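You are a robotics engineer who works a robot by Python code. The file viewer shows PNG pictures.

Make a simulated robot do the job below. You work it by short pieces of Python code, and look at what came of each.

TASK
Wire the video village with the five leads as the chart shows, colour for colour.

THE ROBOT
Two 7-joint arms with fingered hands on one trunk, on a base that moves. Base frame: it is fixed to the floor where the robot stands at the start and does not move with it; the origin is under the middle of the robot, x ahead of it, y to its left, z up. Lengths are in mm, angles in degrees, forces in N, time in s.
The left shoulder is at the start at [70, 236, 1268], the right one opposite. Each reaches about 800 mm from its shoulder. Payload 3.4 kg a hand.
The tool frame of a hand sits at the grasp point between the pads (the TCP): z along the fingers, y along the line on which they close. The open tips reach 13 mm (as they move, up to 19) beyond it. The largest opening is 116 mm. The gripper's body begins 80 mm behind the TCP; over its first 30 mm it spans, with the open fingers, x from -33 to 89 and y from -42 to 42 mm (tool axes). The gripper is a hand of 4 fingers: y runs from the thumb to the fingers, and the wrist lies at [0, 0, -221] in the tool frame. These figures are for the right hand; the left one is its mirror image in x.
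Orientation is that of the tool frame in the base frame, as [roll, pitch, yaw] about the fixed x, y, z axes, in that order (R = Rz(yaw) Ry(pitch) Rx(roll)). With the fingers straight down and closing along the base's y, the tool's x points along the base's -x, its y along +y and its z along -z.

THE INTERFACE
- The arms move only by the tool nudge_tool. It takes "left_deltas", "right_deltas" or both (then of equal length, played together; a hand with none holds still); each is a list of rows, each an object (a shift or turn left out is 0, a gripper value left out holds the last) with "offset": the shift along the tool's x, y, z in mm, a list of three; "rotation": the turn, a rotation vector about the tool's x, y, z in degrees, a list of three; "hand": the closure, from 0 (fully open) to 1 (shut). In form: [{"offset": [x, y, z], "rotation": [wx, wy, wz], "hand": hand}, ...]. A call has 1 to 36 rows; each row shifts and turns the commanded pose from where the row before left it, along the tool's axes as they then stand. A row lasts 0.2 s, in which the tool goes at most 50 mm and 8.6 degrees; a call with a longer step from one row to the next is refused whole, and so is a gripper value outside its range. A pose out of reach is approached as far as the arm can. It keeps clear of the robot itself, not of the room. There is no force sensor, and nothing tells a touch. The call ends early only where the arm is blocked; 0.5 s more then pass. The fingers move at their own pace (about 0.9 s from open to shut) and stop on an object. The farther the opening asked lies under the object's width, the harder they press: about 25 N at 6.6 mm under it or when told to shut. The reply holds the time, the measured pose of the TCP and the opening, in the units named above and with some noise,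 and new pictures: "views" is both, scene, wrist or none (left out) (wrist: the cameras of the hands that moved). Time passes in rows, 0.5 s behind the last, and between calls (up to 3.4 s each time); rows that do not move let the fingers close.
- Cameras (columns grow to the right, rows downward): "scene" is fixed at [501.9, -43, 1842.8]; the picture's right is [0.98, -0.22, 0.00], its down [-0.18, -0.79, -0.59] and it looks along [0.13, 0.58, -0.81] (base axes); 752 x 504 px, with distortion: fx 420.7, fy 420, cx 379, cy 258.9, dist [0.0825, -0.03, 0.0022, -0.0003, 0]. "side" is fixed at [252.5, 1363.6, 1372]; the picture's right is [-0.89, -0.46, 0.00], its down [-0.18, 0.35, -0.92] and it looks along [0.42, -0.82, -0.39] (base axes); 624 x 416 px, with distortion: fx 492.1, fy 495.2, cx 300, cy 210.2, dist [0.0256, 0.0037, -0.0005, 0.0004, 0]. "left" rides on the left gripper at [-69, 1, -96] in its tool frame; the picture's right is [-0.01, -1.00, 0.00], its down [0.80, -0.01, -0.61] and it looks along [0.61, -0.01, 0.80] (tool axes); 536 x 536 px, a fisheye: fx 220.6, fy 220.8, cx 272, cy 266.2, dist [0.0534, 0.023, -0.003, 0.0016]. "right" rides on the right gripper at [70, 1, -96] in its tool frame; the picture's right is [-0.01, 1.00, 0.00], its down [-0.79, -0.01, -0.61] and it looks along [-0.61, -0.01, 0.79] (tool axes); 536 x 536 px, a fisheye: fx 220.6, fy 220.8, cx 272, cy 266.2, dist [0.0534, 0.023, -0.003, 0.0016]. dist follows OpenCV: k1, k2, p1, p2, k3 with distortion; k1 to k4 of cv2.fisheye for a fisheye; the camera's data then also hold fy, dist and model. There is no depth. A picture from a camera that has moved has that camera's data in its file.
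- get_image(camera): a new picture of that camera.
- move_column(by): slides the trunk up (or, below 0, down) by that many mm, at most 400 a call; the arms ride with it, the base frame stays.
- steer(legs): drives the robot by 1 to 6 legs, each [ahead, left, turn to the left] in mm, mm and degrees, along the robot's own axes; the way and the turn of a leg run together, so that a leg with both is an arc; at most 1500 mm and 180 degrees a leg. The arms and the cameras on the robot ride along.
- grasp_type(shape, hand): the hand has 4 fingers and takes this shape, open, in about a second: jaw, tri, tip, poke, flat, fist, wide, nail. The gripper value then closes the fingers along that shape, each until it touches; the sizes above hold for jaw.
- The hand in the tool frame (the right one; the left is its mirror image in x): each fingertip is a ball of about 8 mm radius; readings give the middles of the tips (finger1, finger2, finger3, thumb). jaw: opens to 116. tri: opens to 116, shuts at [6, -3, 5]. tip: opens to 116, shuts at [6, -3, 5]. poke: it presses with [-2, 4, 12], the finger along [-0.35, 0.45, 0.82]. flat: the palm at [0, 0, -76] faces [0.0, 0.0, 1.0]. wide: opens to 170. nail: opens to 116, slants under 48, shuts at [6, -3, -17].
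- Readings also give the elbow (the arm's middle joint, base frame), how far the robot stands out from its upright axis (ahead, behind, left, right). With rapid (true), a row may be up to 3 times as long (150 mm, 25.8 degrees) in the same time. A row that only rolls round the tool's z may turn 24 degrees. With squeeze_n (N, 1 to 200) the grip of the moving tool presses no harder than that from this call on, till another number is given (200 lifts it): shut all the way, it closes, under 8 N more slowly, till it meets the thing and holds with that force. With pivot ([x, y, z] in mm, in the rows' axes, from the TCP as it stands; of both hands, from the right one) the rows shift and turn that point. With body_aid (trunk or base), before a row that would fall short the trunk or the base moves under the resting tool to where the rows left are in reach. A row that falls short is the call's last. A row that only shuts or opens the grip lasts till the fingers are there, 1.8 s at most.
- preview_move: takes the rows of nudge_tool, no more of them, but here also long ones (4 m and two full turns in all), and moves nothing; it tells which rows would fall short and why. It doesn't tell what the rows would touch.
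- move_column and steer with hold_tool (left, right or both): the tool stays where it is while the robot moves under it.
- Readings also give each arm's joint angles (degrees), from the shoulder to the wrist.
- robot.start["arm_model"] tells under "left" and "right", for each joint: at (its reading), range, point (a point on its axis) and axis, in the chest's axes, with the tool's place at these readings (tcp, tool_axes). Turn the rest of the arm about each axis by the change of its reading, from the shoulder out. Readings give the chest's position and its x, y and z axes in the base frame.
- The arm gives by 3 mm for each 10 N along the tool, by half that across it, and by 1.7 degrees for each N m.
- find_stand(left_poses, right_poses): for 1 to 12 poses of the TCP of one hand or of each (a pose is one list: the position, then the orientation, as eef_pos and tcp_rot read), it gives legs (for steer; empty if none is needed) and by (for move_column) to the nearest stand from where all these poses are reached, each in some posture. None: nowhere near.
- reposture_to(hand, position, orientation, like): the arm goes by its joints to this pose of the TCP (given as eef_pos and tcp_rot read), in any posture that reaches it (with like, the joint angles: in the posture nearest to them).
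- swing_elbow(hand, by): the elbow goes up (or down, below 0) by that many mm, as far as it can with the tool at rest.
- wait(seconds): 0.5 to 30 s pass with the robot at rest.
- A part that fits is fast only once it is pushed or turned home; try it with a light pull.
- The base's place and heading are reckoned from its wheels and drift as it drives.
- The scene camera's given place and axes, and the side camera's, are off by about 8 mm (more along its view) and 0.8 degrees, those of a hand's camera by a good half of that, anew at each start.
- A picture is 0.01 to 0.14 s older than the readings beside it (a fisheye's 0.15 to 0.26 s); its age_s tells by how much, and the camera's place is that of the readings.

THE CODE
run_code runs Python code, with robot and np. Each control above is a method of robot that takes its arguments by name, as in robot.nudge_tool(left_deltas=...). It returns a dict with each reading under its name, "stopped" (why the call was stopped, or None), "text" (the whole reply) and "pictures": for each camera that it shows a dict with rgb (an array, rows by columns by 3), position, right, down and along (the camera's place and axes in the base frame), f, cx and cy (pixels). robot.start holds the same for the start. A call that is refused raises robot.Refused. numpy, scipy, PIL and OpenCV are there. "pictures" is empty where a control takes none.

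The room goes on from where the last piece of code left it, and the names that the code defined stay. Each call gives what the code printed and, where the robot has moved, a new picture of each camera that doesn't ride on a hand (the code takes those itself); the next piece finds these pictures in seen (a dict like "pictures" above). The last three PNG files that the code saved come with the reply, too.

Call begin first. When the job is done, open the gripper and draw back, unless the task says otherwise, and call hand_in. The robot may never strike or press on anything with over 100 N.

Request:
begin()

```text
The code runs in /workdir/runs/start0.
time_s: 0.0
left_eef_pos: [306.7, 374.2, 1165.4]
left_tcp_rot: [-180.0, -0.1, 179.9]
left_opening: 116.2
left_shape: jaw
left_fingertips: [[-19.2, 66.0, 5.7], [19.1, 66.3, 4.0], [18.5, -65.9, 5.8], [-19.0, -66.2, 5.9]]
left_joint angles: [65.3, 101.5, -42.0, 130.2, -70.7, 104.6, -56.9]
left_elbow: [45.3, 508.2, 1303.3]
right_eef_pos: [405.7, 70.7, 1180.9]
right_tcp_rot: [-179.9, -0.1, -180.0]
right_opening: 116.1
right_shape: jaw
right_fingertips: [[19.3, 66.5, 4.9], [-19.0, 66.2, 5.1], [-19.7, -66.7, 4.7], [19.2, -66.6, 4.8]]
right_joint angles: [90.6, -1.0, -66.1, 82.8, 87.4, -113.7, -6.6]
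right_elbow: [345.4, -204.6, 1282.4]
trunk travel left (down, up): [-775.0, 165.0]
robot x, y, heading: [0.2, 5.2, 0.0]
stands out: [445.0, 263.0, 579.0, 295.0]
chest position: [2.8, 2.4, 1268.1]
chest axes: [[1.0, 0.0, -0.0021], [0.0, 1.0, -0.0017], [0.0021, 0.0017, 1.0]]
at 0 s; pictures: scene, side
```

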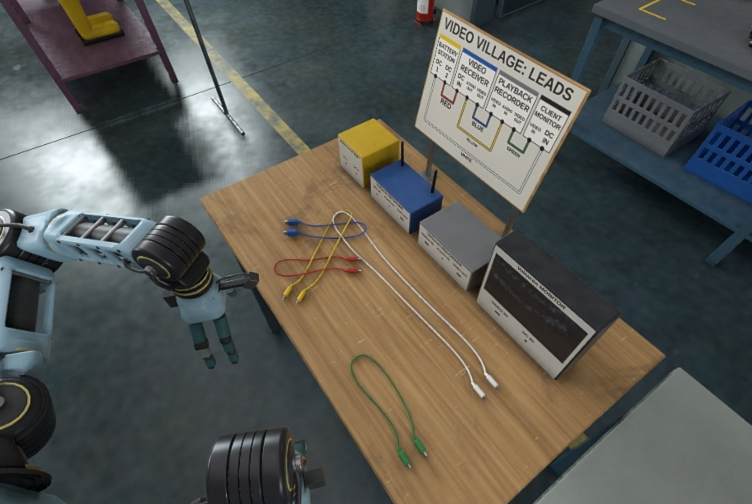

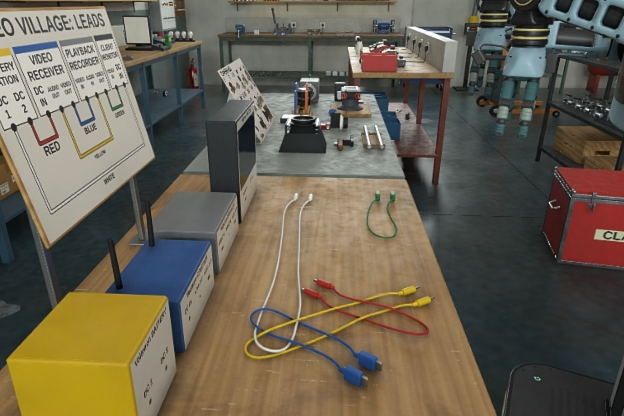

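```python
import cv2, os, json
from PIL import Image
print(robot.start.keys())
for k,v in robot.start.items():
    if k not in('pictures','text'): print(k,v)
for k,p in robot.start['pictures'].items():
    print(k,{a:b for a,b in p.items() if a!='rgb'})
def save(img,name,scale=1,box=None):
    if isinstance(img,dict): img=img['rgb']
    im=Image.fromarray(np.asarray(img).astype(np.uint8))
    if box: im=im.crop(box)
    if scale!=1: im=im.resize((int(im.width*scale),int(im.height*scale)),Image.BICUBIC)
    im.save(name)
P0=robot.start['pictures']
save(P0['scene'],'a.png',5,(400,0,610,220))
save(P0['scene'],'b.png',3,(250,100,640,490))
save(P0['side'],'c.png',3,(0,0,460,416))
print([m for m in dir(robot) if not m.startswith('_')])
```

```text
dict_keys(['stopped', 'text', 'time_s', 'left_eef_pos', 'left_tcp_rot', 'left_opening', 'left_shape', 'left_fingertips', 'left_joint angles', 'left_elbow', 'right_eef_pos', 'right_tcp_rot', 'right_opening', 'right_shape', 'right_fingertips', 'right_joint angles', 'right_elbow', 'trunk travel left (down, up)', 'robot x, y, heading', 'stands out', 'chest position', 'chest axes', 'pictures', 'arm_model'])
stopped None
time_s 0.0
left_eef_pos [306.7, 374.2, 1165.4]
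left_tcp_rot [-180.0, -0.1, 179.9]
left_opening 116.2
left_shape jaw
left_fingertips [[-19.2, 66.0, 5.7], [19.1, 66.3, 4.0], [18.5, -65.9, 5.8], [-19.0, -66.2, 5.9]]
left_joint angles [65.3, 101.5, -42.0, 130.2, -70.7, 104.6, -56.9]
left_elbow [45.3, 508.2, 1303.3]
right_eef_pos [405.7, 70.7, 1180.9]
right_tcp_rot [-179.9, -0.1, -180.0]
right_opening 116.1
right_shape jaw
right_fingertips [[19.3, 66.5, 4.9], [-19.0, 66.2, 5.1], [-19.7, -66.7, 4.7], [19.2, -66.6, 4.8]]
right_joint angles [90.6, -1.0, -66.1, 82.8, 87.4, -113.7, -6.6]
right_elbow [345.4, -204.6, 1282.4]
trunk travel left (down, up) [-775.0, 165.0]
robot x, y, heading [0.2, 5.2, 0.0]
stands out [445.0, 263.0, 579.0, 295.0]
chest position [2.8, 2.4, 1268.1]
chest axes [[1.0, 0.0, -0.0021], [0.0, 1.0, -0.0017], [0.0021, 0.0017, 1.0]]
arm_model {'left': {'at': [65.26, 101.55, -42.04, 130.19, -70.67, 104.56, -56.88], 'range': [[-66.0, 170.0], [-23.0, 147.0], [-147.0, 147.0], [2.0, 144.0], [-164.0, 164.0], [-115.0, 115.0], [-172.0, 172.0]], 'point': [[67.4, 167.0, 0.5], [67.4, 233.9, 0.6], [52.4, 314.2, 7.6], [43.6, 505.6, 35.4], [135.0, 478.0, 69.2], [302.0, 368.6, 121.3], [302.2, 368.8, 66.3]], 'axis': [[0.0, -1.0, -0.0017], [0.4167, -0.0016, 0.9091], [0.182, -0.9796, -0.0851], [0.3824, 0.1503, -0.9117], [-0.8095, 0.5303, -0.2522], [0.547, 0.8371, 0.0044], [-0.0032, -0.0032, 1.0]], 'slides': [False, False, False, False, False, False, False], 'tcp': [302.7, 369.3, -100.1], 'tool_axes': [[-1.0, 0.0007, -0.0032], [0.0007, 1.0, 0.0032], [0.0032, 0.0032, -1.0]]}, 'right': {'at': [90.58, -1.02, -66.08, 82.85, 87.4, -113.74, -6.56], 'range': [[-66.0, 170.0], [-23.0, 147.0], [-147.0, 147.0], [2.0, 144.0], [-164.0, 164.0], [-115.0, 115.0], [-172.0, 172.0]], 'point': [[67.4, -171.4, -0.1], [67.4, -238.3, -0.2], [149.4, -236.8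, 0.8], [340.2, -207.3, 14.8], [378.8, -121.8, 53.0], [400.1, 65.7, 136.6], [400.3, 65.8, 81.6]], 'axis': [[0.0, -1.0, -0.0017], [0.0121, 0.0017, -0.9999], [0.9998, 0.0178, 0.0122], [-0.0039, -0.4069, 0.9135], [0.1034, 0.9084, 0.4051], [0.9934, -0.1144, 0.0029], [0.0032, 0.0024, -1.0]], 'slides': [False, False, False, False, False, False, False], 'tcp': [400.8, 66.2, -84.8], 'tool_axes': [[-1.0, 0.0002, -0.0032], [0.0002, 1.0, 0.0024], [0.0032, 0.0024, -1.0]]}}
scene {'position': array([ 501.9,  -43. , 1842.8]), 'right': array([ 0.9759, -0.2183,  0.    ]), 'down': array([-0.1763, -0.7883, -0.5894]), 'along': array([ 0.1287,  0.5752, -0.8078]), 'f': 420.7, 'cx': 379.0, 'cy': 258.9, 'fy': 420.0, 'dist': array([ 0.0825, -0.03  ,  0.0022, -0.0003,  0.    ]), 'model': 'radial', 'age_s': 0.127}
right {'position': array([ 336.6,   71.5, 1276.7]), 'right': array([ 0.0098,  1.    , -0.0017]), 'down': array([ 0.7951, -0.0068,  0.6064]), 'along': array([ 0.6064, -0.0073, -0.7951]), 'f': 220.6, 'cx': 272.0, 'cy': 266.2, 'fy': 220.8, 'dist': array([ 0.0534,  0.023 , -0.003 ,  0.0016]), 'model': 'fisheye', 'age_s': 0.169}
left {'position': array([ 377.1,  372.1, 1262.4]), 'right': array([ 0.0094, -1.    , -0.0012]), 'down': array([-0.7942, -0.0082,  0.6077]), 'along': array([-0.6076, -0.0047, -0.7942]), 'f': 220.6, 'cx': 272.0, 'cy': 266.2, 'fy': 220.8, 'dist': array([ 0.0534,  0.023 , -0.003 ,  0.0016]), 'model': 'fisheye', 'age_s': 0.198}
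side {'position': array([ 252.5, 1363.6, 1372. ]), 'right': array([-0.89  , -0.4559,  0.    ]), 'down': array([-0.1789,  0.3493, -0.9198]), 'along': array([ 0.4193, -0.8186, -0.3925]), 'f': 492.1, 'cx': 300.0, 'cy': 210.2, 'fy': 495.2, 'dist': array([ 0.0256,  0.0037, -0.0005,  0.0004,  0.    ]), 'model': 'radial', 'age_s': 0.11}
['Refused', 'start']
at 0 s; pictures: a.png, b.png, c.png
```

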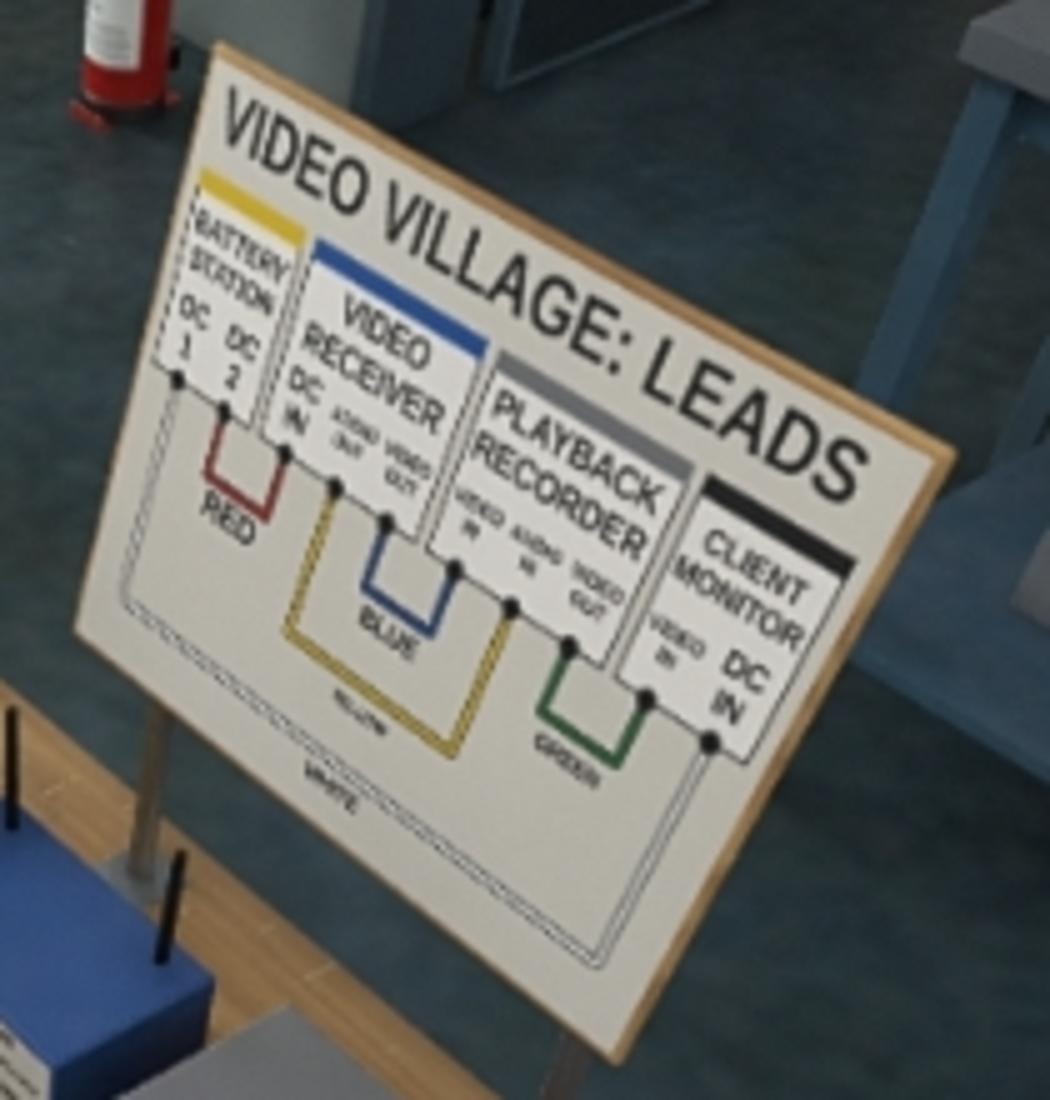

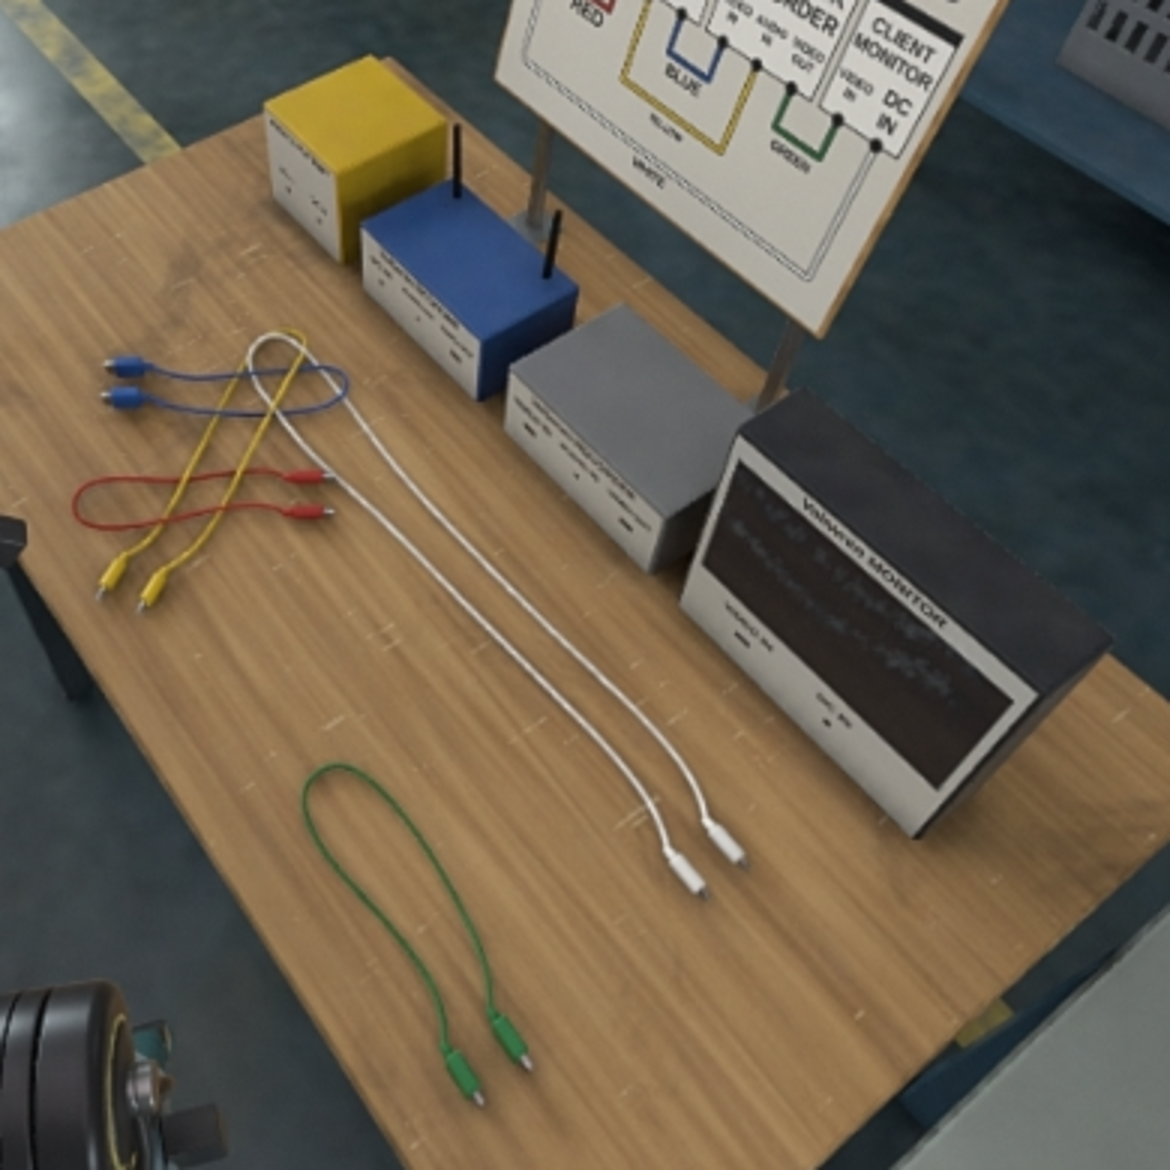

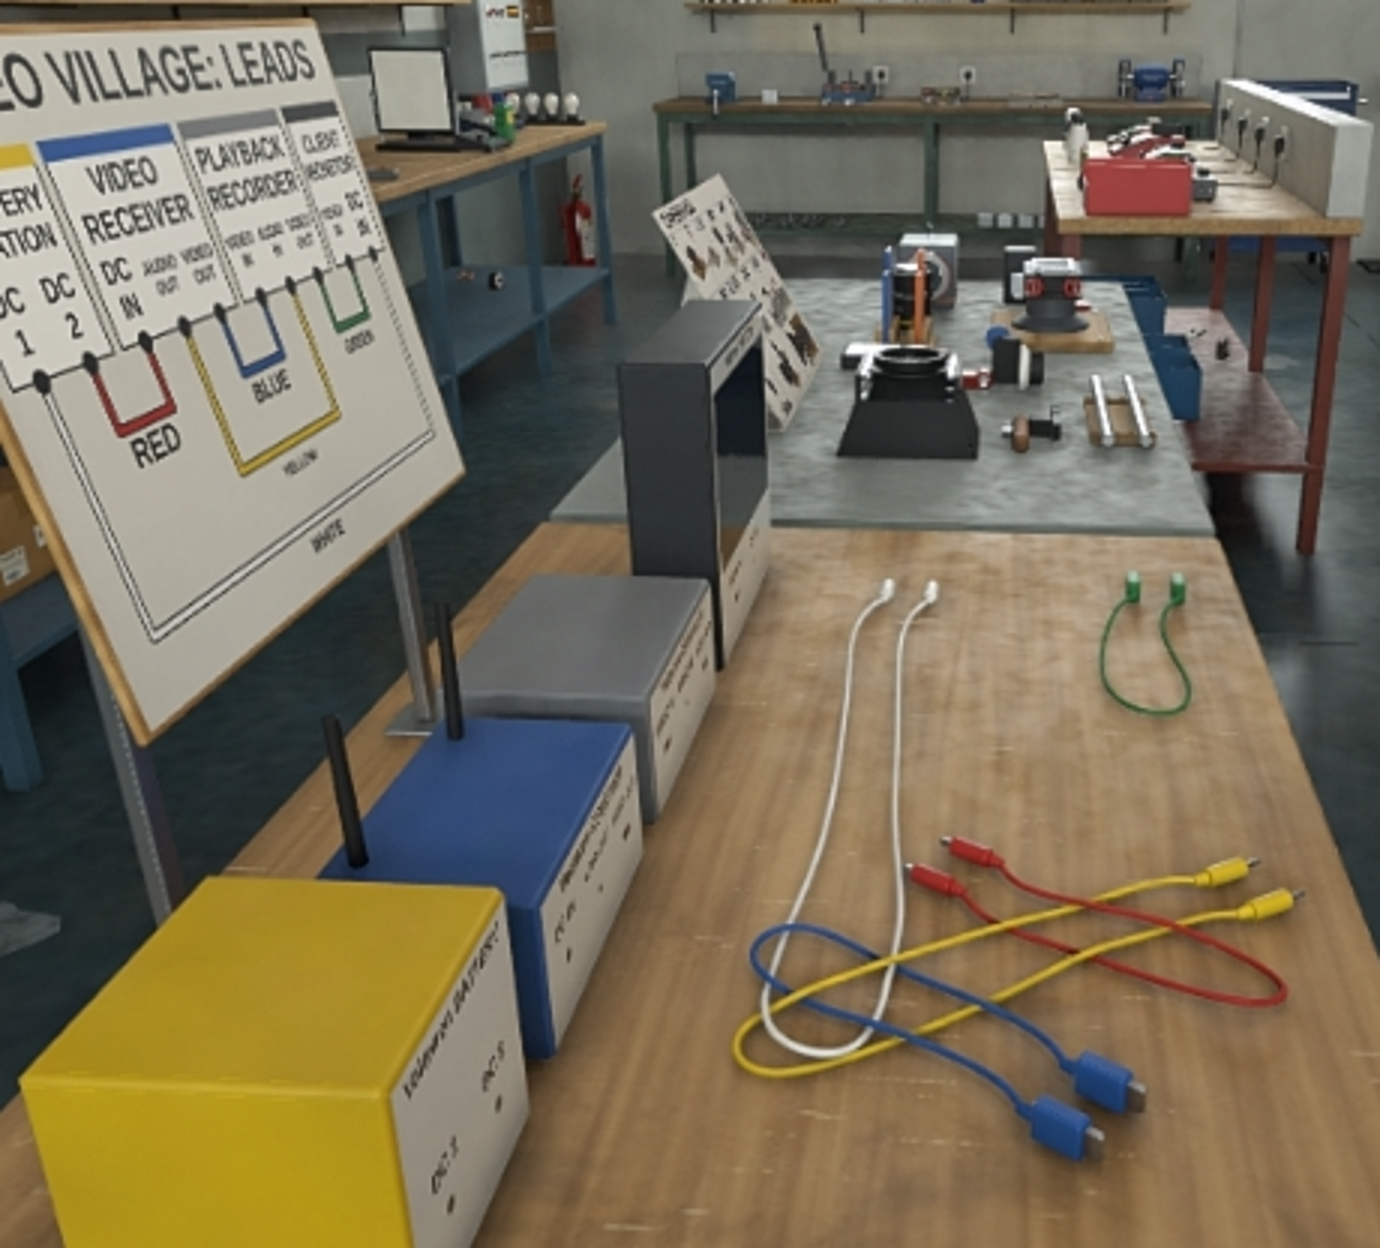

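```python
from scipy.spatial.transform import Rotation as Rot
from scipy.optimize import least_squares
np.set_printoptions(precision=1,suppress=True,linewidth=150)
def Kmat(p): return np.array([[p['f'],0,p['cx']],[0,p['fy'],p['cy']],[0,0,1.]])
def Rc(p):
    M=np.array([p['right'],p['down'],p['along']],float).T
    u,s,vt=np.linalg.svd(M); return u@vt
def ray(p,uv):
    uv=np.array(uv,float).reshape(-1,1,2)
    if p['model']=='fisheye':
        xy=(uv.reshape(-1,2)-[p['cx'],p['cy']])/[p['f'],p['fy']]
        rd=np.linalg.norm(xy,axis=1); th=rd.copy(); k=p['dist']
        for i in range(20):
            f=th*(1+k[0]*th**2+k[1]*th**4+k[2]*th**6+k[3]*th**8)-rd
            df=1+3*k[0]*th**2+5*k[1]*th**4+7*k[2]*th**6+9*k[3]*th**8
            th-=f/df
        d=np.c_[xy/np.maximum(rd,1e-9)[:,None]*np.sin(th)[:,None],np.cos(th)]
    else:
        xy=cv2.undistortPoints(uv,Kmat(p),np.array(p['dist'])).reshape(-1,2)
        d=np.c_[xy,np.ones(len(xy))]; d/=np.linalg.norm(d,axis=1)[:,None]
    d=d@Rc(p).T
    return d[0] if len(d)==1 else d
def proj(p,X):
    X=np.array(X,float); sh=X.shape; X=X.reshape(-1,3)
    c=(X-p['position'])@Rc(p); k=p['dist']
    if p['model']=='fisheye':
        r=np.hypot(c[:,0],c[:,1]); th=np.arctan2(r,c[:,2])
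        rd=th*(1+k[0]*th**2+k[1]*th**4+k[2]*th**6+k[3]*th**8)
        xy=c[:,:2]/np.maximum(r,1e-9)[:,None]*rd[:,None]
    else:
        x=c[:,0]/c[:,2];y=c[:,1]/c[:,2];r2=x*x+y*y
        g=1+k[0]*r2+k[1]*r2**2+k[4]*r2**3
        xy=np.c_[x*g+2*k[2]*x*y+k[3]*(r2+2*x*x),y*g+k[2]*(r2+2*y*y)+2*k[3]*x*y]
    uv=xy*[p['f'],p['fy']]+[p['cx'],p['cy']]
    return uv.reshape(sh[:-1]+(2,))
def onz(p,uv,z):
    d=np.atleast_2d(ray(p,uv)); t=(z-p['position'][2])/d[:,2]
    r=p['position']+d*t[:,None]
    return r[0] if len(r)==1 else r
def tri(obs):
    A=np.zeros((3,3));b=np.zeros(3)
    for p,uv in obs:
        d=ray(p,uv);M=np.eye(3)-np.outer(d,d);A+=M;b+=M@p['position']
    X=np.linalg.solve(A,b)
    err=[np.linalg.norm(np.cross(X-p['position'],ray(p,uv))) for p,uv in obs]
    return X,np.array(err)
S,D=P0['scene'],P0['side']
def sb(x,y): return (250+x/3-.5,100+y/3-.5)
def sc(x,y): return (x/3-.5,y/3-.5)
pts={'blue1':((125,367),(1063,1128)),'blue2':((124,397),(1105,1080)),'red1':((306,476),(932,880)),'red2':((306,511),(972,852)),
'yel1':((114,575),(1268,905)),'yel2':((154,586),(1224,872)),'wh1':((726,843),(887,591)),'wh2':((687,873),(930,592)),'gr1':((510,1037),(1132,587)),'gr2':((462,1073),(1177,589)),
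'batTL':((265,104),(390,1092)),'batTR':((338,174),(499,890)),'dc1':((289,189),(451,1203)),'dc2':((319,221),(498,1104)),'rdc':((381,283),(569,954)),'rau':((417,319),(600,887)),'rvo':((456,356),(627,831)),
'pvi':((529,430),(668,744)),'pvo':((625,524),(706,662)),'mvi':((741,640),(737,596)),'monTL':((737,433),(709,368)),'monTR':((1040,697),(763,303)),'ant1':((457,124),(331,715)),'ant2':((556,211),(442,602))}
for k,(a,b) in pts.items(): print(k,*tri([(S,sb(*a)),(D,sc(*b))]))
save(P0['left'],'a.png',2);save(P0['right'],'b.png',2)
```

```text
blue1 [431.9 835.7 881.9] [4.8 4.8]
blue2 [426.3 795.6 882.7] [4. 4.]
red1 [584.1 666.2 877.1] [4.4 4.4]
red2 [576.3 625.9 877.3] [3.8 3.8]
yel1 [396.3 595.4 875.5] [3.3 3.3]
yel2 [429.4 574.9 877.3] [2.9 2.9]
wh1 [837.1 247.9 874.5] [1.8 1.8]
wh2 [800.  232.5 874.5] [2.6 2.6]
gr1 [635.3 148.8 879.8] [2.9 2.9]
gr2 [597.  134.1 879.6] [3.4 3.4]
batTL [ 617.8 1060.1 1001.3] [2.1 2.1]
batTR [ 672.   938.1 1000.9] [3.3 3.3]
dc1 [ 632.  1026.6  913.3] [2.8 2.8]
dc2 [655.1 971.3 912.4] [3.4 3.4]
rdc [699.8 866.4 912.4] [3.1 3.1]
rau [724.2 808.7 912.9] [3.2 3.2]
rvo [749.3 751.8 912.5] [2.2 2.2]
pvi [793.4 647.3 912.1] [2.5 2.5]
pvo [845.6 525.6 912.9] [2. 2.]
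mvi [902.1 396.  910. ] [2. 2.]
monTL [ 875.   459.  1118.5] [2.1 2.1]
monTR [ 976.3  222.4 1118.2] [1.6 1.6]
ant1 [ 786.2  919.5 1055.3] [1.8 1.8]
ant2 [ 844.5  782.6 1053.5] [1.9 1.9]
at 0 s; pictures: a.png, b.png
```

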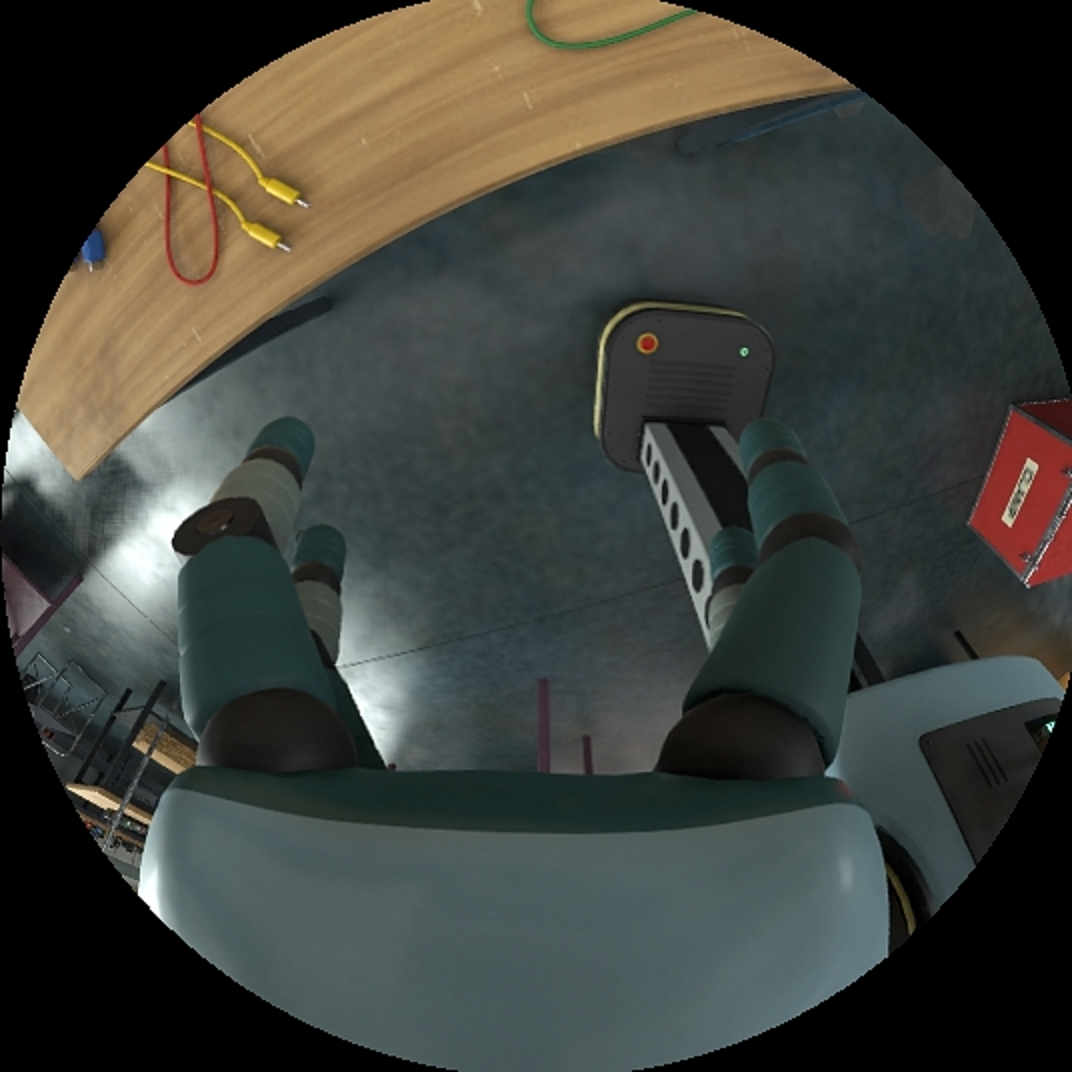

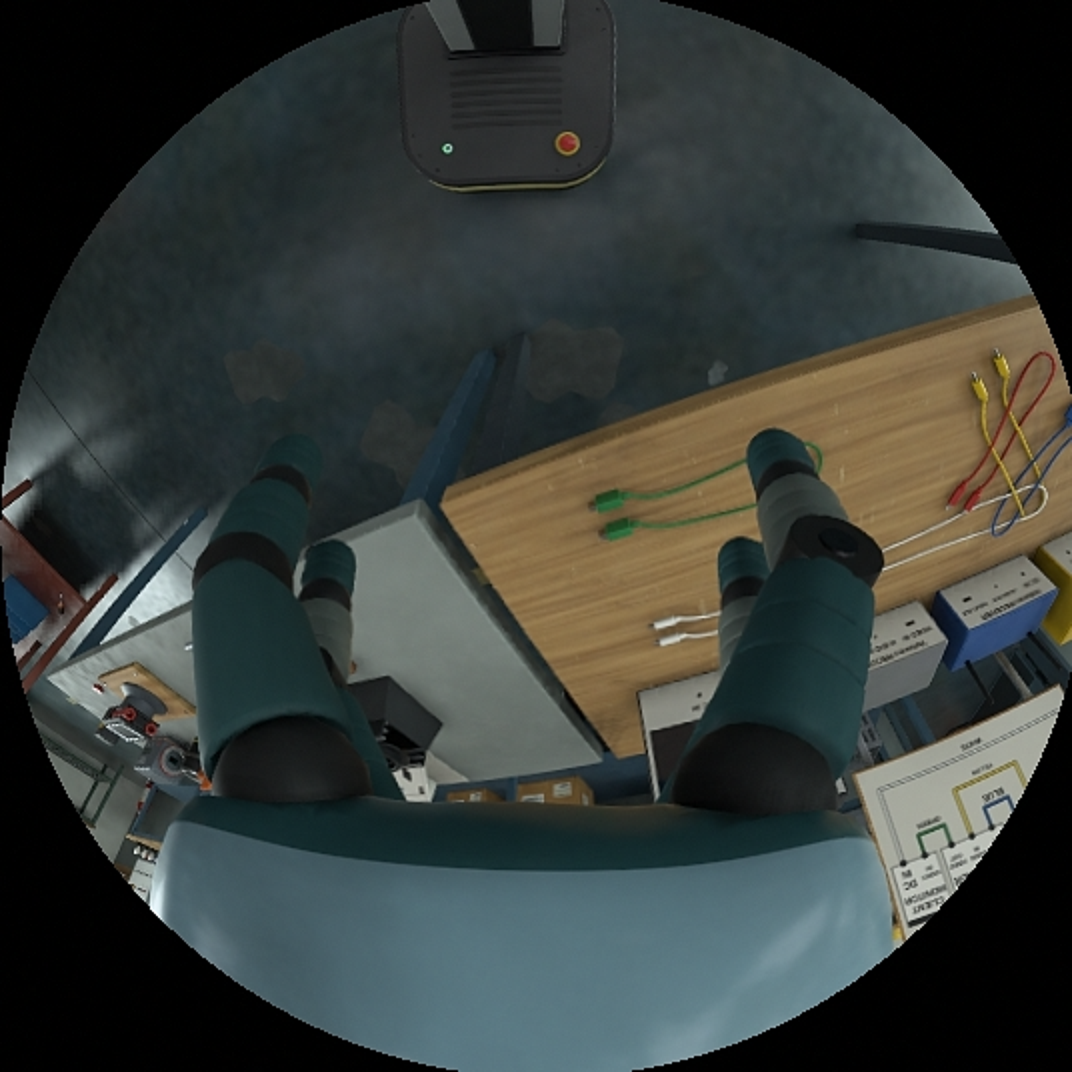

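```python
TH=np.radians(23.2)
RT=Rot.from_euler('z',TH).as_matrix()
def toT(X): return np.array(X)@RT
def frT(X): return np.array(X)@RT.T
for n,uv in dict(nl=(201,199),fl=(383,119),fr=(665,356),nr=(395,503),r2=(520,503)).items(): print(n,toT(onz(S,uv,870)))
for k,(a,b) in pts.items(): print(k,toT(tri([(S,sb(*a)),(D,sc(*b))])[0]))
Rr=P0['right']
for uv in [(430,95),(200,50),(308,50),(255,95)]: print(onz(Rr,(uv[0],uv[1]),250))
print(toT(onz(Rr,(430,115),0)), toT(onz(Rr,(263,168),0)))
```

```text
nl [542.8 855.9 870. ]
fl [1252.4  857.1  870. ]
fr [1245.4 -292.   870. ]
nr [ 536.1 -164.3  870. ]
r2 [ 736.9 -306.   870. ]
blue1 [726.2 598.  881.9]
blue2 [705.2 563.3 882.7]
red1 [799.3 382.2 877.1]
red2 [776.2 348.3 877.3]
yel1 [598.8 391.1 875.5]
yel2 [621.1 359.3 877.3]
wh1 [ 867.1 -101.9  874.5]
wh2 [ 826.8 -101.5  874.5]
gr1 [ 642.5 -113.5  879.8]
gr2 [ 601.5 -112.   879.6]
batTL [ 985.4  731.  1001.3]
batTR [ 987.2  597.5 1000.9]
dc1 [985.3 694.6 913.3]
dc2 [984.8 634.7 912.4]
rdc [984.5 520.6 912.4]
rau [984.3 458.  912.9]
rvo [984.9 395.8 912.5]
pvi [984.3 282.4 912.1]
pvo [984.3 150.  912.9]
mvi [985.1   8.6 910. ]
monTL [ 985.1   77.2 1118.5]
monTR [ 985.  -180.2 1118.2]
ant1 [1084.8  535.4 1055.3]
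ant2 [1084.5  386.6 1053.5]
[152.6 786.4 250. ]
[  27.9 -215.9  250. ]
[ 47.6 214.8 250. ]
[235.7   0.9 250. ]
[589.7 817.7   0. ] [ 567.1 -226.     0. ]
at 0 s; pictures: none, as the robot has not moved
```

```python
last=robot.start
def upd(r):
    global last
    last=r
    if r.get('stopped'): print('STOPPED:',r['stopped'])
    return r
def pose(h,r=None):
    r=r or last
    return toT(r[h+'_eef_pos']), RT.T@Rot.from_euler('xyz',r[h+'_tcp_rot'],degrees=True).as_matrix()
def camT(p):
    q=dict(p)
    for k in('position','right','down','along'): q[k]=toT(p[k])
    return q
S=camT(P0['scene']);D=camT(P0['side'])
r=upd(robot.steer(legs=[[131,323,0],[0,0,23.2]]))
print(r['text'])
r=robot.get_image(camera='right');print(r.keys(), r['text'])
```

```text
time_s: 3.7
left_eef_pos: [264.1, 776.5, 1165.8]
left_tcp_rot: [180.0, -0.1, -156.9]
left_opening: 116.2
left_shape: jaw
left_fingertips: [[-19.2, 66.0, 5.7], [19.1, 66.3, 4.0], [18.5, -65.9, 5.8], [-19.0, -66.2, 5.9]]
left_joint angles: [65.2, 101.5, -42.0, 130.2, -70.6, 104.6, -56.9]
left_elbow: [-30.6, 800.0, 1303.8]
right_eef_pos: [474.2, 536.0, 1180.8]
right_tcp_rot: [-180.0, -0.1, -156.8]
right_opening: 116.1
right_shape: jaw
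right_fingertips: [[19.3, 66.5, 4.9], [-19.0, 66.2, 5.1], [-19.7, -66.7, 4.7], [19.2, -66.6, 4.8]]
right_joint angles: [90.6, -1.0, -66.1, 82.8, 87.4, -113.8, -6.6]
right_elbow: [526.3, 257.1, 1280.0]
trunk travel left (down, up): [-775.0, 165.0]
robot x, y, heading: [129.9, 311.3, 23.3]
stands out: [446.0, 263.0, 578.0, 296.0]
chest position: [130.0, 315.7, 1268.3]
chest axes: [[0.919, 0.3943, -0.0024], [-0.3943, 0.919, -0.0011], [0.0018, 0.0019, 1.0]]
dict_keys(['stopped', 'text', 'taken', 'pictures']) taken
at 4 s; pictures: scene, side
```

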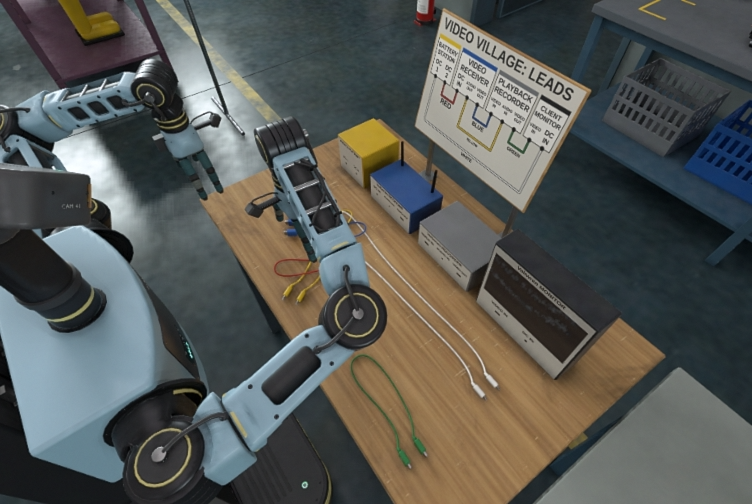

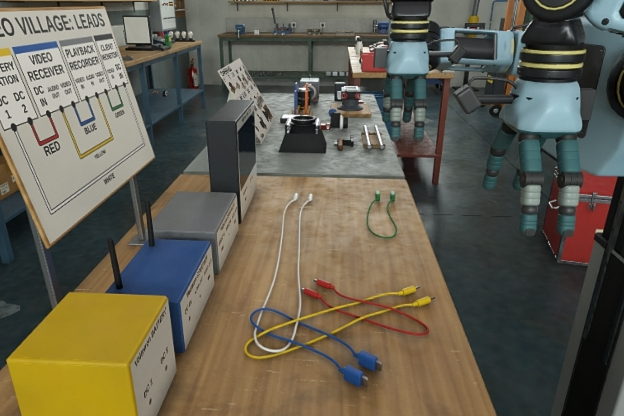

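```python
R0=np.diag([-1.,1,-1])
def Rz(a): return Rot.from_euler('z',a,degrees=True).as_matrix()
def Ry(a): return Rot.from_euler('y',a,degrees=True).as_matrix()
def Rx(a): return Rot.from_euler('x',a,degrees=True).as_matrix()
def ori(yaw=0,tilt=0,roll=0): return Rz(yaw)@Rx(roll)@Ry(-tilt)@R0   # tilt>0: fingers lean toward +u
def mkrows(p0,R0_,p1,R1,step=30,astep=7,n=None):
    rv=Rot.from_matrix(R0_.T@R1).as_rotvec(degrees=True)
    if n is None: n=max(1,int(np.ceil(np.linalg.norm(p1-p0)/step)),int(np.ceil(np.linalg.norm(rv)/astep)))
    rows=[];R=R0_.copy();dR=Rot.from_rotvec(rv/n,degrees=True).as_matrix()
    for i in range(n):
        rows.append({'offset':[float(x) for x in R.T@(p1-p0)/n],'rotation':[float(x) for x in rv/n]});R=R@dR
    return rows
def nudge(h,rows,**kw):
    for i in range(0,len(rows),36):
        r=upd(robot.nudge_tool(**{h+'_deltas':rows[i:i+36]},**kw))
        if r['stopped']: break
    return r
def pathrows(h,wps,step=30,astep=7):
    p,R=pose(h);rows=[]
    for p1,R1 in wps:
        p1=p if p1 is None else np.array(p1,float);R1=R if R1 is None else R1
        rows+=mkrows(p,R,p1,R1,step,astep);p,R=p1,R1
    return rows,p,R
def path(h,wps,step=30,astep=7,quiet=False,**kw):
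    rows,p,R=pathrows(h,wps,step,astep)
    r=nudge(h,rows,**kw)
    pm,Rm=pose(h)
    e=np.linalg.norm(pm-p);ea=np.linalg.norm(Rot.from_matrix(Rm.T@R).as_rotvec(degrees=True))
    if not quiet or e>3 or ea>1.5: print(h,'at',pm,'err',pm-p,'ang %.1f'%ea,'open',last[h+'_opening'],'J',np.array(last[h+'_joint angles']).round(),'elb',toT(last[h+'_elbow']).round())
    return r
def goto(h,p=None,R=None,**kw): return path(h,[(p,R)],**kw)
def prev(h,wps):
    rows,p,R=pathrows(h,wps,1e4,90)
    r=robot.preview_move(**{h+'_deltas':rows});print(r['text']);return r
def grip(h,v,**kw): return nudge(h,[{'hand':float(v)}],**kw)
def shape(h,s): return upd(robot.grasp_type(shape=s,hand=h))
def pic(c):
    p=camT(robot.get_image(camera=c)['pictures'][c])
    if c in('left','right'): p['pose']=pose(c); p['tips']=np.array(last[c+'_fingertips'])
    p['name']=c
    return p
def mont(ims,name,cols=3):
    ims=[np.asarray(i['rgb'] if isinstance(i,dict) else i) for i in ims]
    H=max(i.shape[0] for i in ims);W=max(i.shape[1] for i in ims)
    rows=(len(ims)+cols-1)//cols
    M=np.zeros((H*rows,W*min(cols,len(ims)),3),np.uint8)
    for k,i in enumerate(ims): M[k//cols*H:k//cols*H+i.shape[0],k%cols*W:k%cols*W+i.shape[1]]=i
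    Image.fromarray(M).save(name)
ims=[];ims2=[]
for s in ['tip','tri','nail','jaw']:
    shape('right',s)
    for v in [0,.5,.7,.8,.9,1]:
        r=grip('right',v);print(s,v,r['right_opening'],r['right_fingertips'])
        if v in(.7,.9): ims.append(pic('right'))
        if v==.9: ims2.append(np.array(Image.fromarray(pic('side')['rgb']).crop((350,0,470,160)).resize((480,640),Image.BICUBIC)))
    grip('right',0)
mont(ims,'a.png',4);mont(ims2,'b.png',4)
```

```text
tip 0 116.1 [[19.3, 66.5, 4.9], [-19.0, 66.2, 5.1], [-19.7, -66.7, 4.7], [19.2, -66.6, 4.8]]
tip 0.5 56.6 [[18.9, 36.4, 3.6], [-18.3, 36.0, 3.5], [-18.7, -35.2, 4.1], [18.7, -36.8, 4.7]]
tip 0.7 34.7 [[19.2, 25.4, 3.9], [-19.7, 25.1, 4.2], [-18.3, -25.5, 4.4], [18.7, -25.9, 4.8]]
tip 0.8 20.2 [[18.7, 11.3, 1.4], [-19.1, 12.2, 2.5], [-19.5, -11.3, 2.0], [19.2, -13.2, 2.1]]
tip 0.9 10.6 [[18.8, 12.8, 3.9], [-18.5, 13.7, 5.4], [-18.3, -13.1, 5.2], [18.7, -14.5, 5.5]]
tip 1 0.5 [[18.5, 4.6, 5.5], [-19.2, 5.6, 3.2], [-19.2, -5.2, 4.3], [18.1, -4.4, 4.1]]
tri 0 115.9 [[19.4, 65.5, 5.2], [-19.3, 66.4, 4.7], [-18.7, -65.8, 5.8], [18.9, -66.3, 4.2]]
tri 0.5 57.4 [[19.1, 37.0, 3.9], [-18.7, 37.6, 5.1], [-19.0, -37.1, 4.5], [19.6, -37.1, 5.6]]
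tri 0.7 35.1 [[19.2, 24.5, 3.6], [-18.8, 24.9, 3.9], [-19.2, -24.4, 4.2], [19.4, -24.8, 4.2]]
tri 0.8 21.9 [[19.0, 19.2, 4.6], [-19.0, 18.5, 4.8], [-19.2, -18.7, 5.3], [18.3, -19.2, 5.5]]
tri 0.9 10.9 [[18.8, 11.3, 3.4], [-18.5, 10.5, 2.5], [-18.6, -10.2, 3.6], [18.8, -12.4, 3.5]]
tri 1 0.3 [[18.6, 5.8, 3.9], [-18.6, 4.9, 4.6], [-18.9, -5.3, 3.7], [18.9, -3.8, 3.9]]
nail 0 115.3 [[18.4, 66.2, 5.1], [-19.7, 65.7, 4.3], [-19.1, -66.3, 4.9], [19.0, -65.5, 5.4]]
nail 0.5 57.8 [[18.9, 32.2, -6.2], [-19.8, 32.4, -7.3], [-18.7, -31.8, -6.9], [19.6, -34.0, -8.7]]
nail 0.7 33.4 [[19.0, 25.1, -16.6], [-19.7, 25.6, -18.5], [-18.7, -24.6, -17.6], [19.1, -24.9, -17.0]]
nail 0.8 22.9 [[19.2, 19.7, -17.7], [-18.7, 19.0, -17.3], [-19.1, -18.7, -16.9], [19.2, -19.1, -16.7]]
nail 0.9 11.1 [[18.9, 12.9, -17.7], [-19.0, 13.5, -17.9], [-19.1, -12.9, -18.0], [20.2, -12.8, -18.0]]
nail 1 0.0 [[19.5, 4.9, -18.0], [-18.9, 2.8, -18.0], [-19.3, -4.8, -18.8], [19.1, -3.7, -18.6]]
jaw 0 115.7 [[19.3, 66.1, 4.6], [-19.1, 66.1, 5.2], [-18.9, -65.7, 5.2], [18.9, -65.5, 4.6]]
jaw 0.5 57.3 [[19.7, 36.9, 5.3], [-18.9, 36.2, 4.4], [-19.5, -36.6, 5.4], [18.5, -37.2, 4.6]]
jaw 0.7 34.6 [[19.2, 24.6, 3.9], [-19.1, 24.5, 3.5], [-19.1, -25.2, 4.5], [19.1, -25.1, 3.8]]
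jaw 0.8 23.0 [[19.7, 17.5, 4.3], [-19.5, 19.2, 4.2], [-18.7, -19.1, 4.1], [18.6, -20.5, 4.7]]
jaw 0.9 9.8 [[18.8, 10.5, 4.4], [-18.9, 10.9, 4.2], [-19.4, -11.0, 4.1], [18.6, -11.4, 3.5]]
jaw 1 0.2 [[19.1, 4.8, 4.8], [-19.3, 6.7, 3.4], [-19.6, -4.8, 4.6], [18.6, -6.3, 4.5]]
at 39 s; pictures: scene, side, b.png
```

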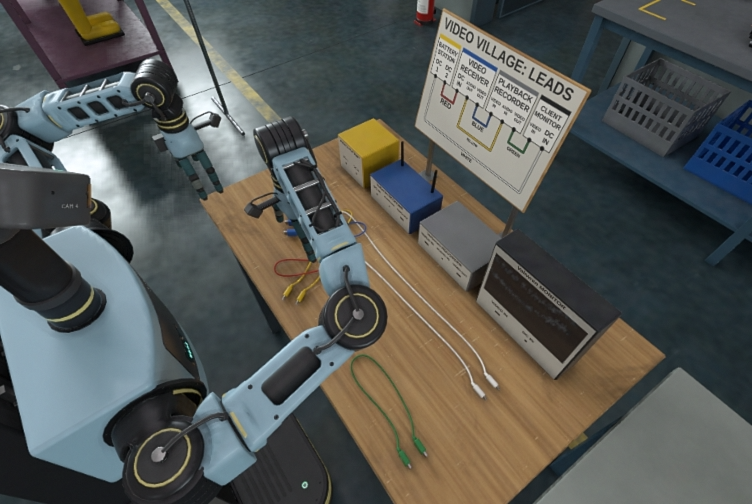

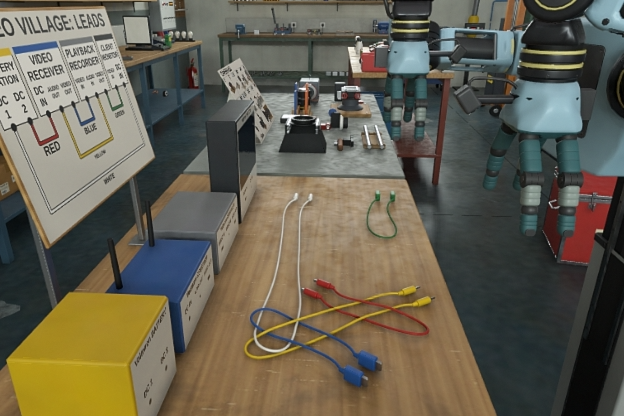

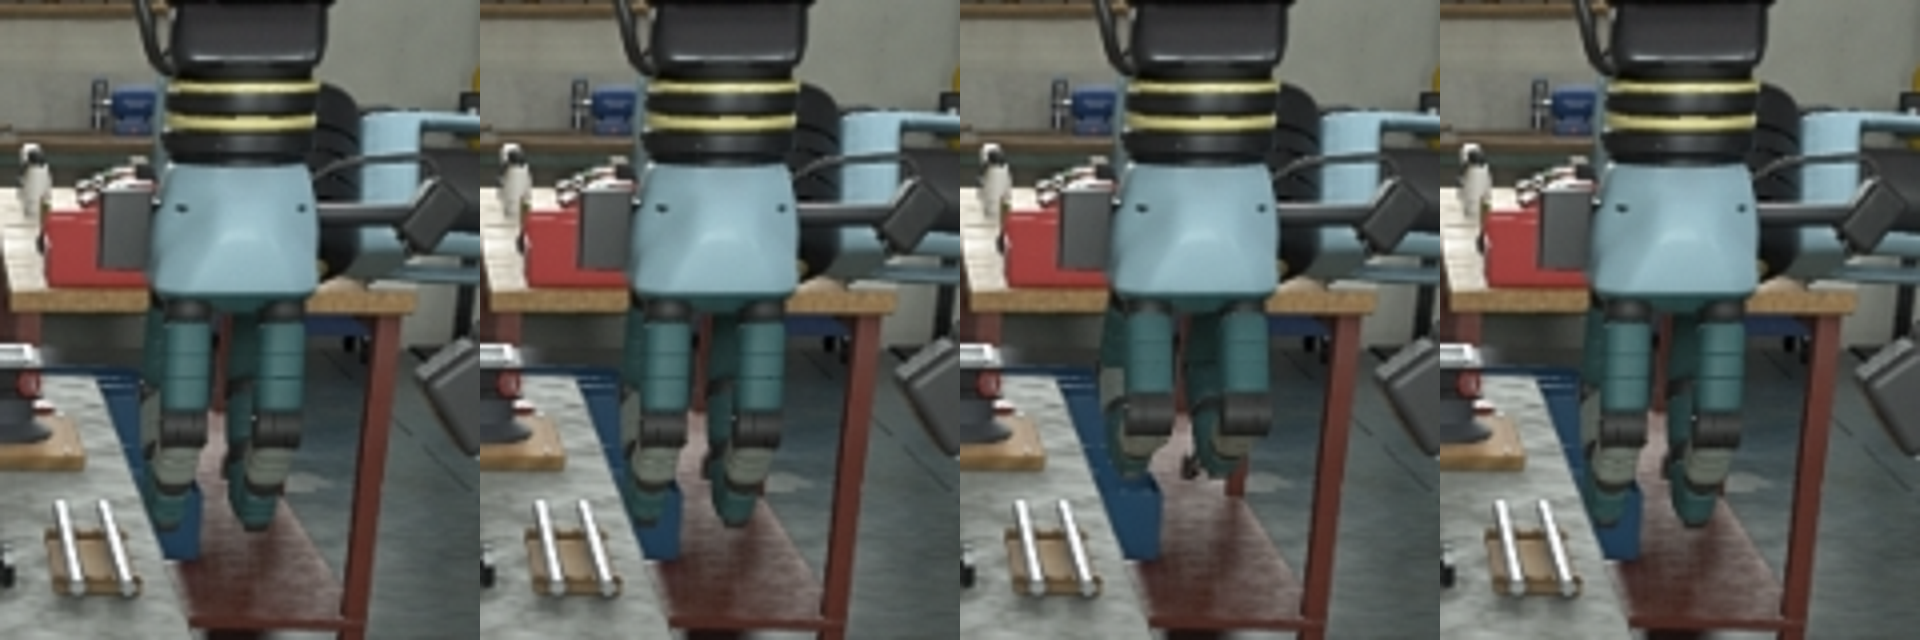

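View /workdir/runs/start0/a.png

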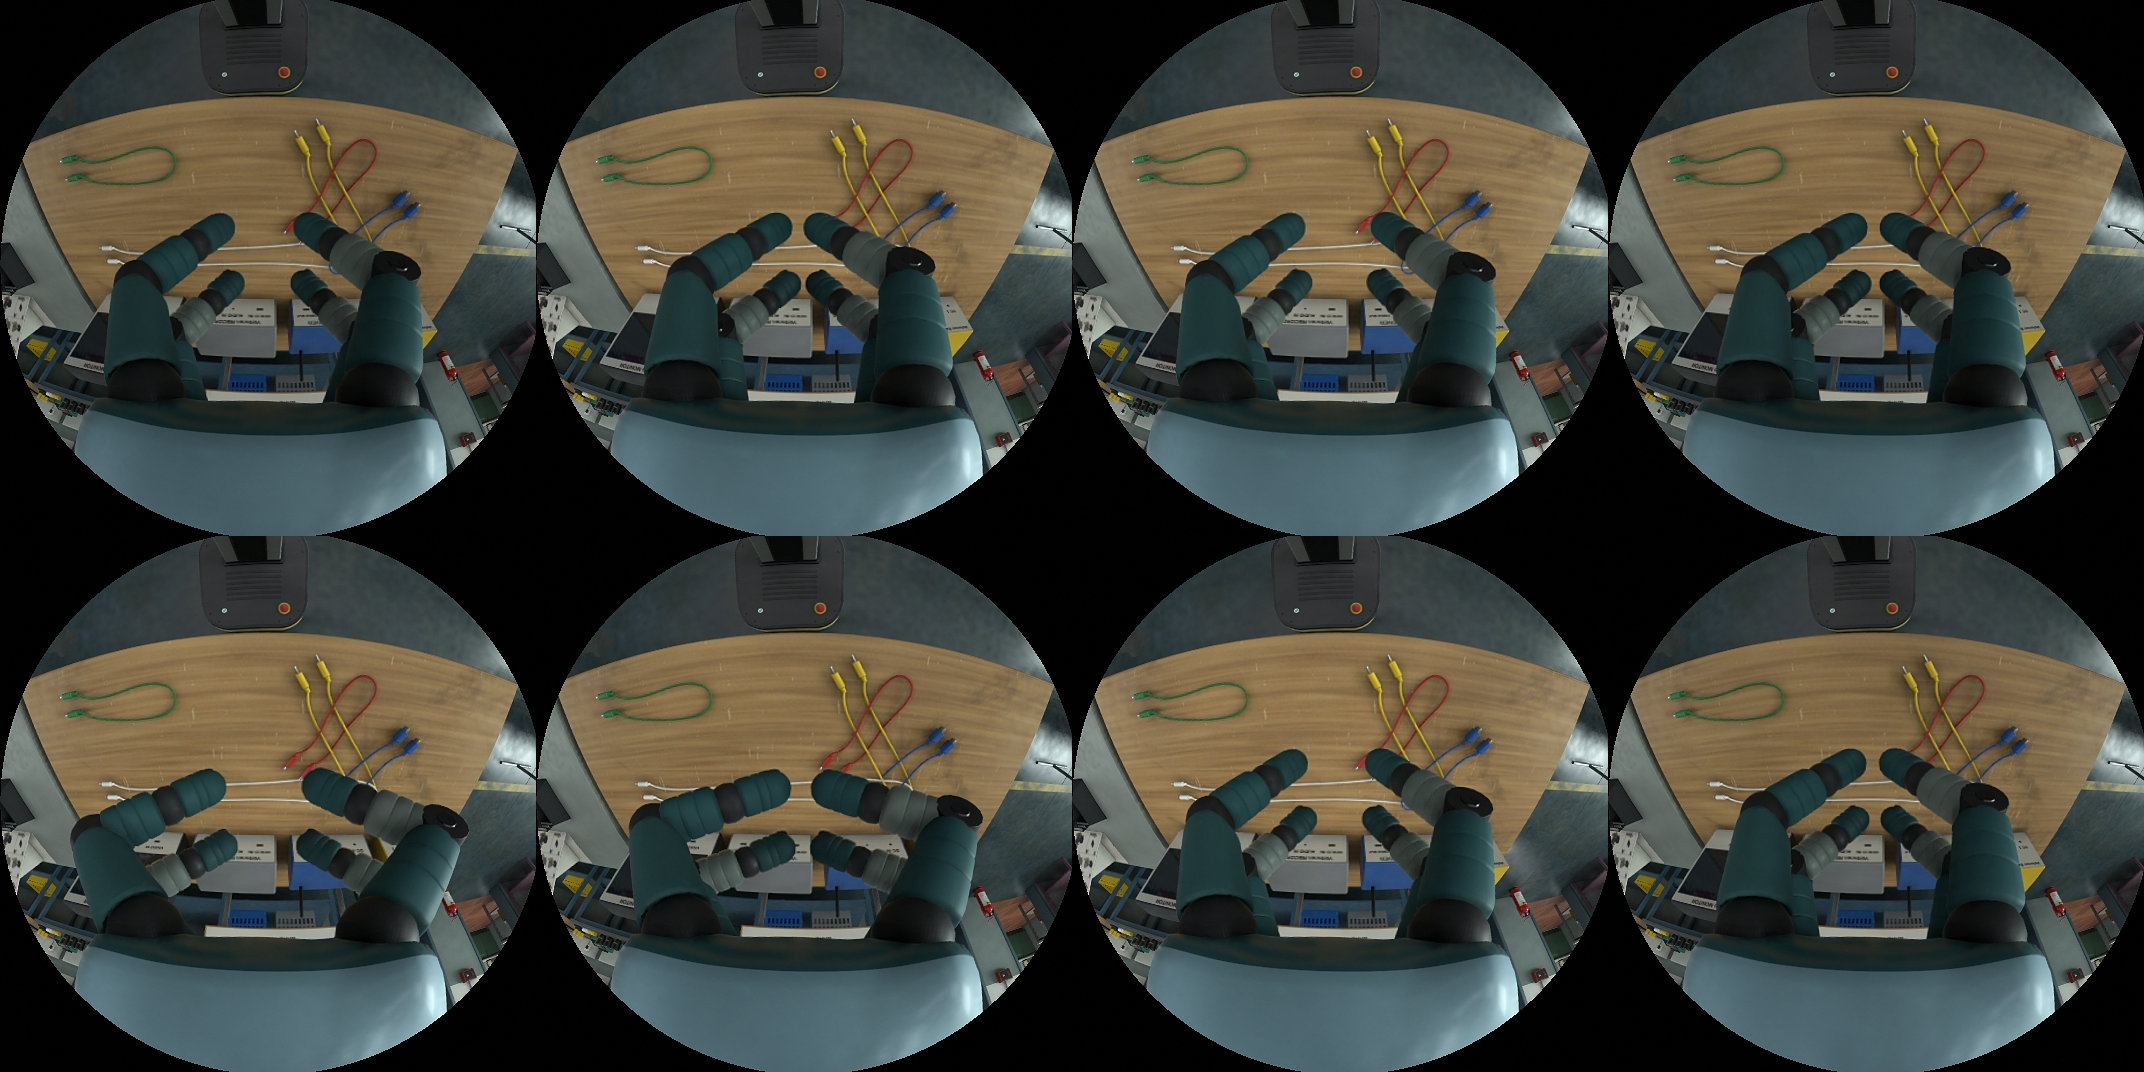

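```python
def view(p,target,half=40,size=500,up=(0,0,1),interp=cv2.INTER_CUBIC):
    """virtual pinhole view from p's centre toward target; half = half width in mm at the target"""
    target=np.array(target,float);c=p['position'];d=target-c;L=np.linalg.norm(d);a=d/L
    r=np.cross(a,up);r/=np.linalg.norm(r);dn=np.cross(a,r)
    f=size/2*L/half
    q=dict(position=c,right=r,down=dn,along=a,f=f,fy=f,cx=(size-1)/2,cy=(size-1)/2,dist=np.zeros(5),model='radial')
    j,i=np.meshgrid(np.arange(size),np.arange(size))
    X=c+a*100+((j-q['cx'])/f*100)[...,None]*r+((i-q['cy'])/f*100)[...,None]*dn
    uv=proj(p,X).astype(np.float32)
    q['rgb']=cv2.remap(p['rgb'],uv[...,0],uv[...,1],interp)
    return q
def planeview(p,o,ex,ey,W,H,res,interp=cv2.INTER_CUBIC):
    j,i=np.meshgrid(np.arange(int(W/res)),np.arange(int(H/res)))
    X=np.array(o,float)+((j*res-W/2))[...,None]*np.array(ex,float)+((i*res-H/2))[...,None]*np.array(ey,float)
    uv=proj(p,X).astype(np.float32)
    return cv2.remap(p['rgb'],uv[...,0],uv[...,1],interp)
def top(p,u,v,z,W=200,H=200,res=.25,grid=20):
    im=planeview(p,(u,v,z),(0,-1,0),(-1,0,0),W,H,res).copy()
    if grid:
        for vv in np.arange(np.ceil((v-W/2)/grid)*grid,v+W/2,grid):
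            x=int(round((v-vv+W/2)/res));cv2.line(im,(x,0),(x,8),(255,255,255),1);cv2.putText(im,'%d'%vv,(x-12,20),0,.38,(255,255,255),1)
            for uu in np.arange(np.ceil((u-H/2)/grid)*grid,u+H/2,grid):
                y=int(round((u-uu+H/2)/res));cv2.circle(im,(x,y),1,(0,255,255),-1)
        for uu in np.arange(np.ceil((u-H/2)/grid)*grid,u+H/2,grid):
            y=int(round((u-uu+H/2)/res));cv2.putText(im,'%d'%uu,(2,y+4),0,.38,(255,255,255),1)
    return im
grip('right',0)
CAL=[]
goto('right',[740,400,1000],ori(0));CAL.append(pic('right'))
goto('right',[800,470,960],ori(0));CAL.append(pic('right'))
mont([top(CAL[0],740,460,873,400,400,.4,50),top(CAL[1],740,460,873,400,400,.4,50)],'a.png')
mont(CAL,'b.png')
```

```text
right at [ 727.8  385.7 1022.2] err [-12.2 -14.3  22.2] ang 0.2 open 115.3 J [ 86. -23. -89.  37.  86. -89. -30.] elb [ 549.  135. 1252.]
right at [ 727.9  386.1 1020.7] err [-72.1 -83.9  60.7] ang 0.3 open 115.3 J [ 86. -23. -89.  38.  86. -88. -30.] elb [ 550.  134. 1251.]
at 42 s; pictures: scene, side, a.png, b.png
```

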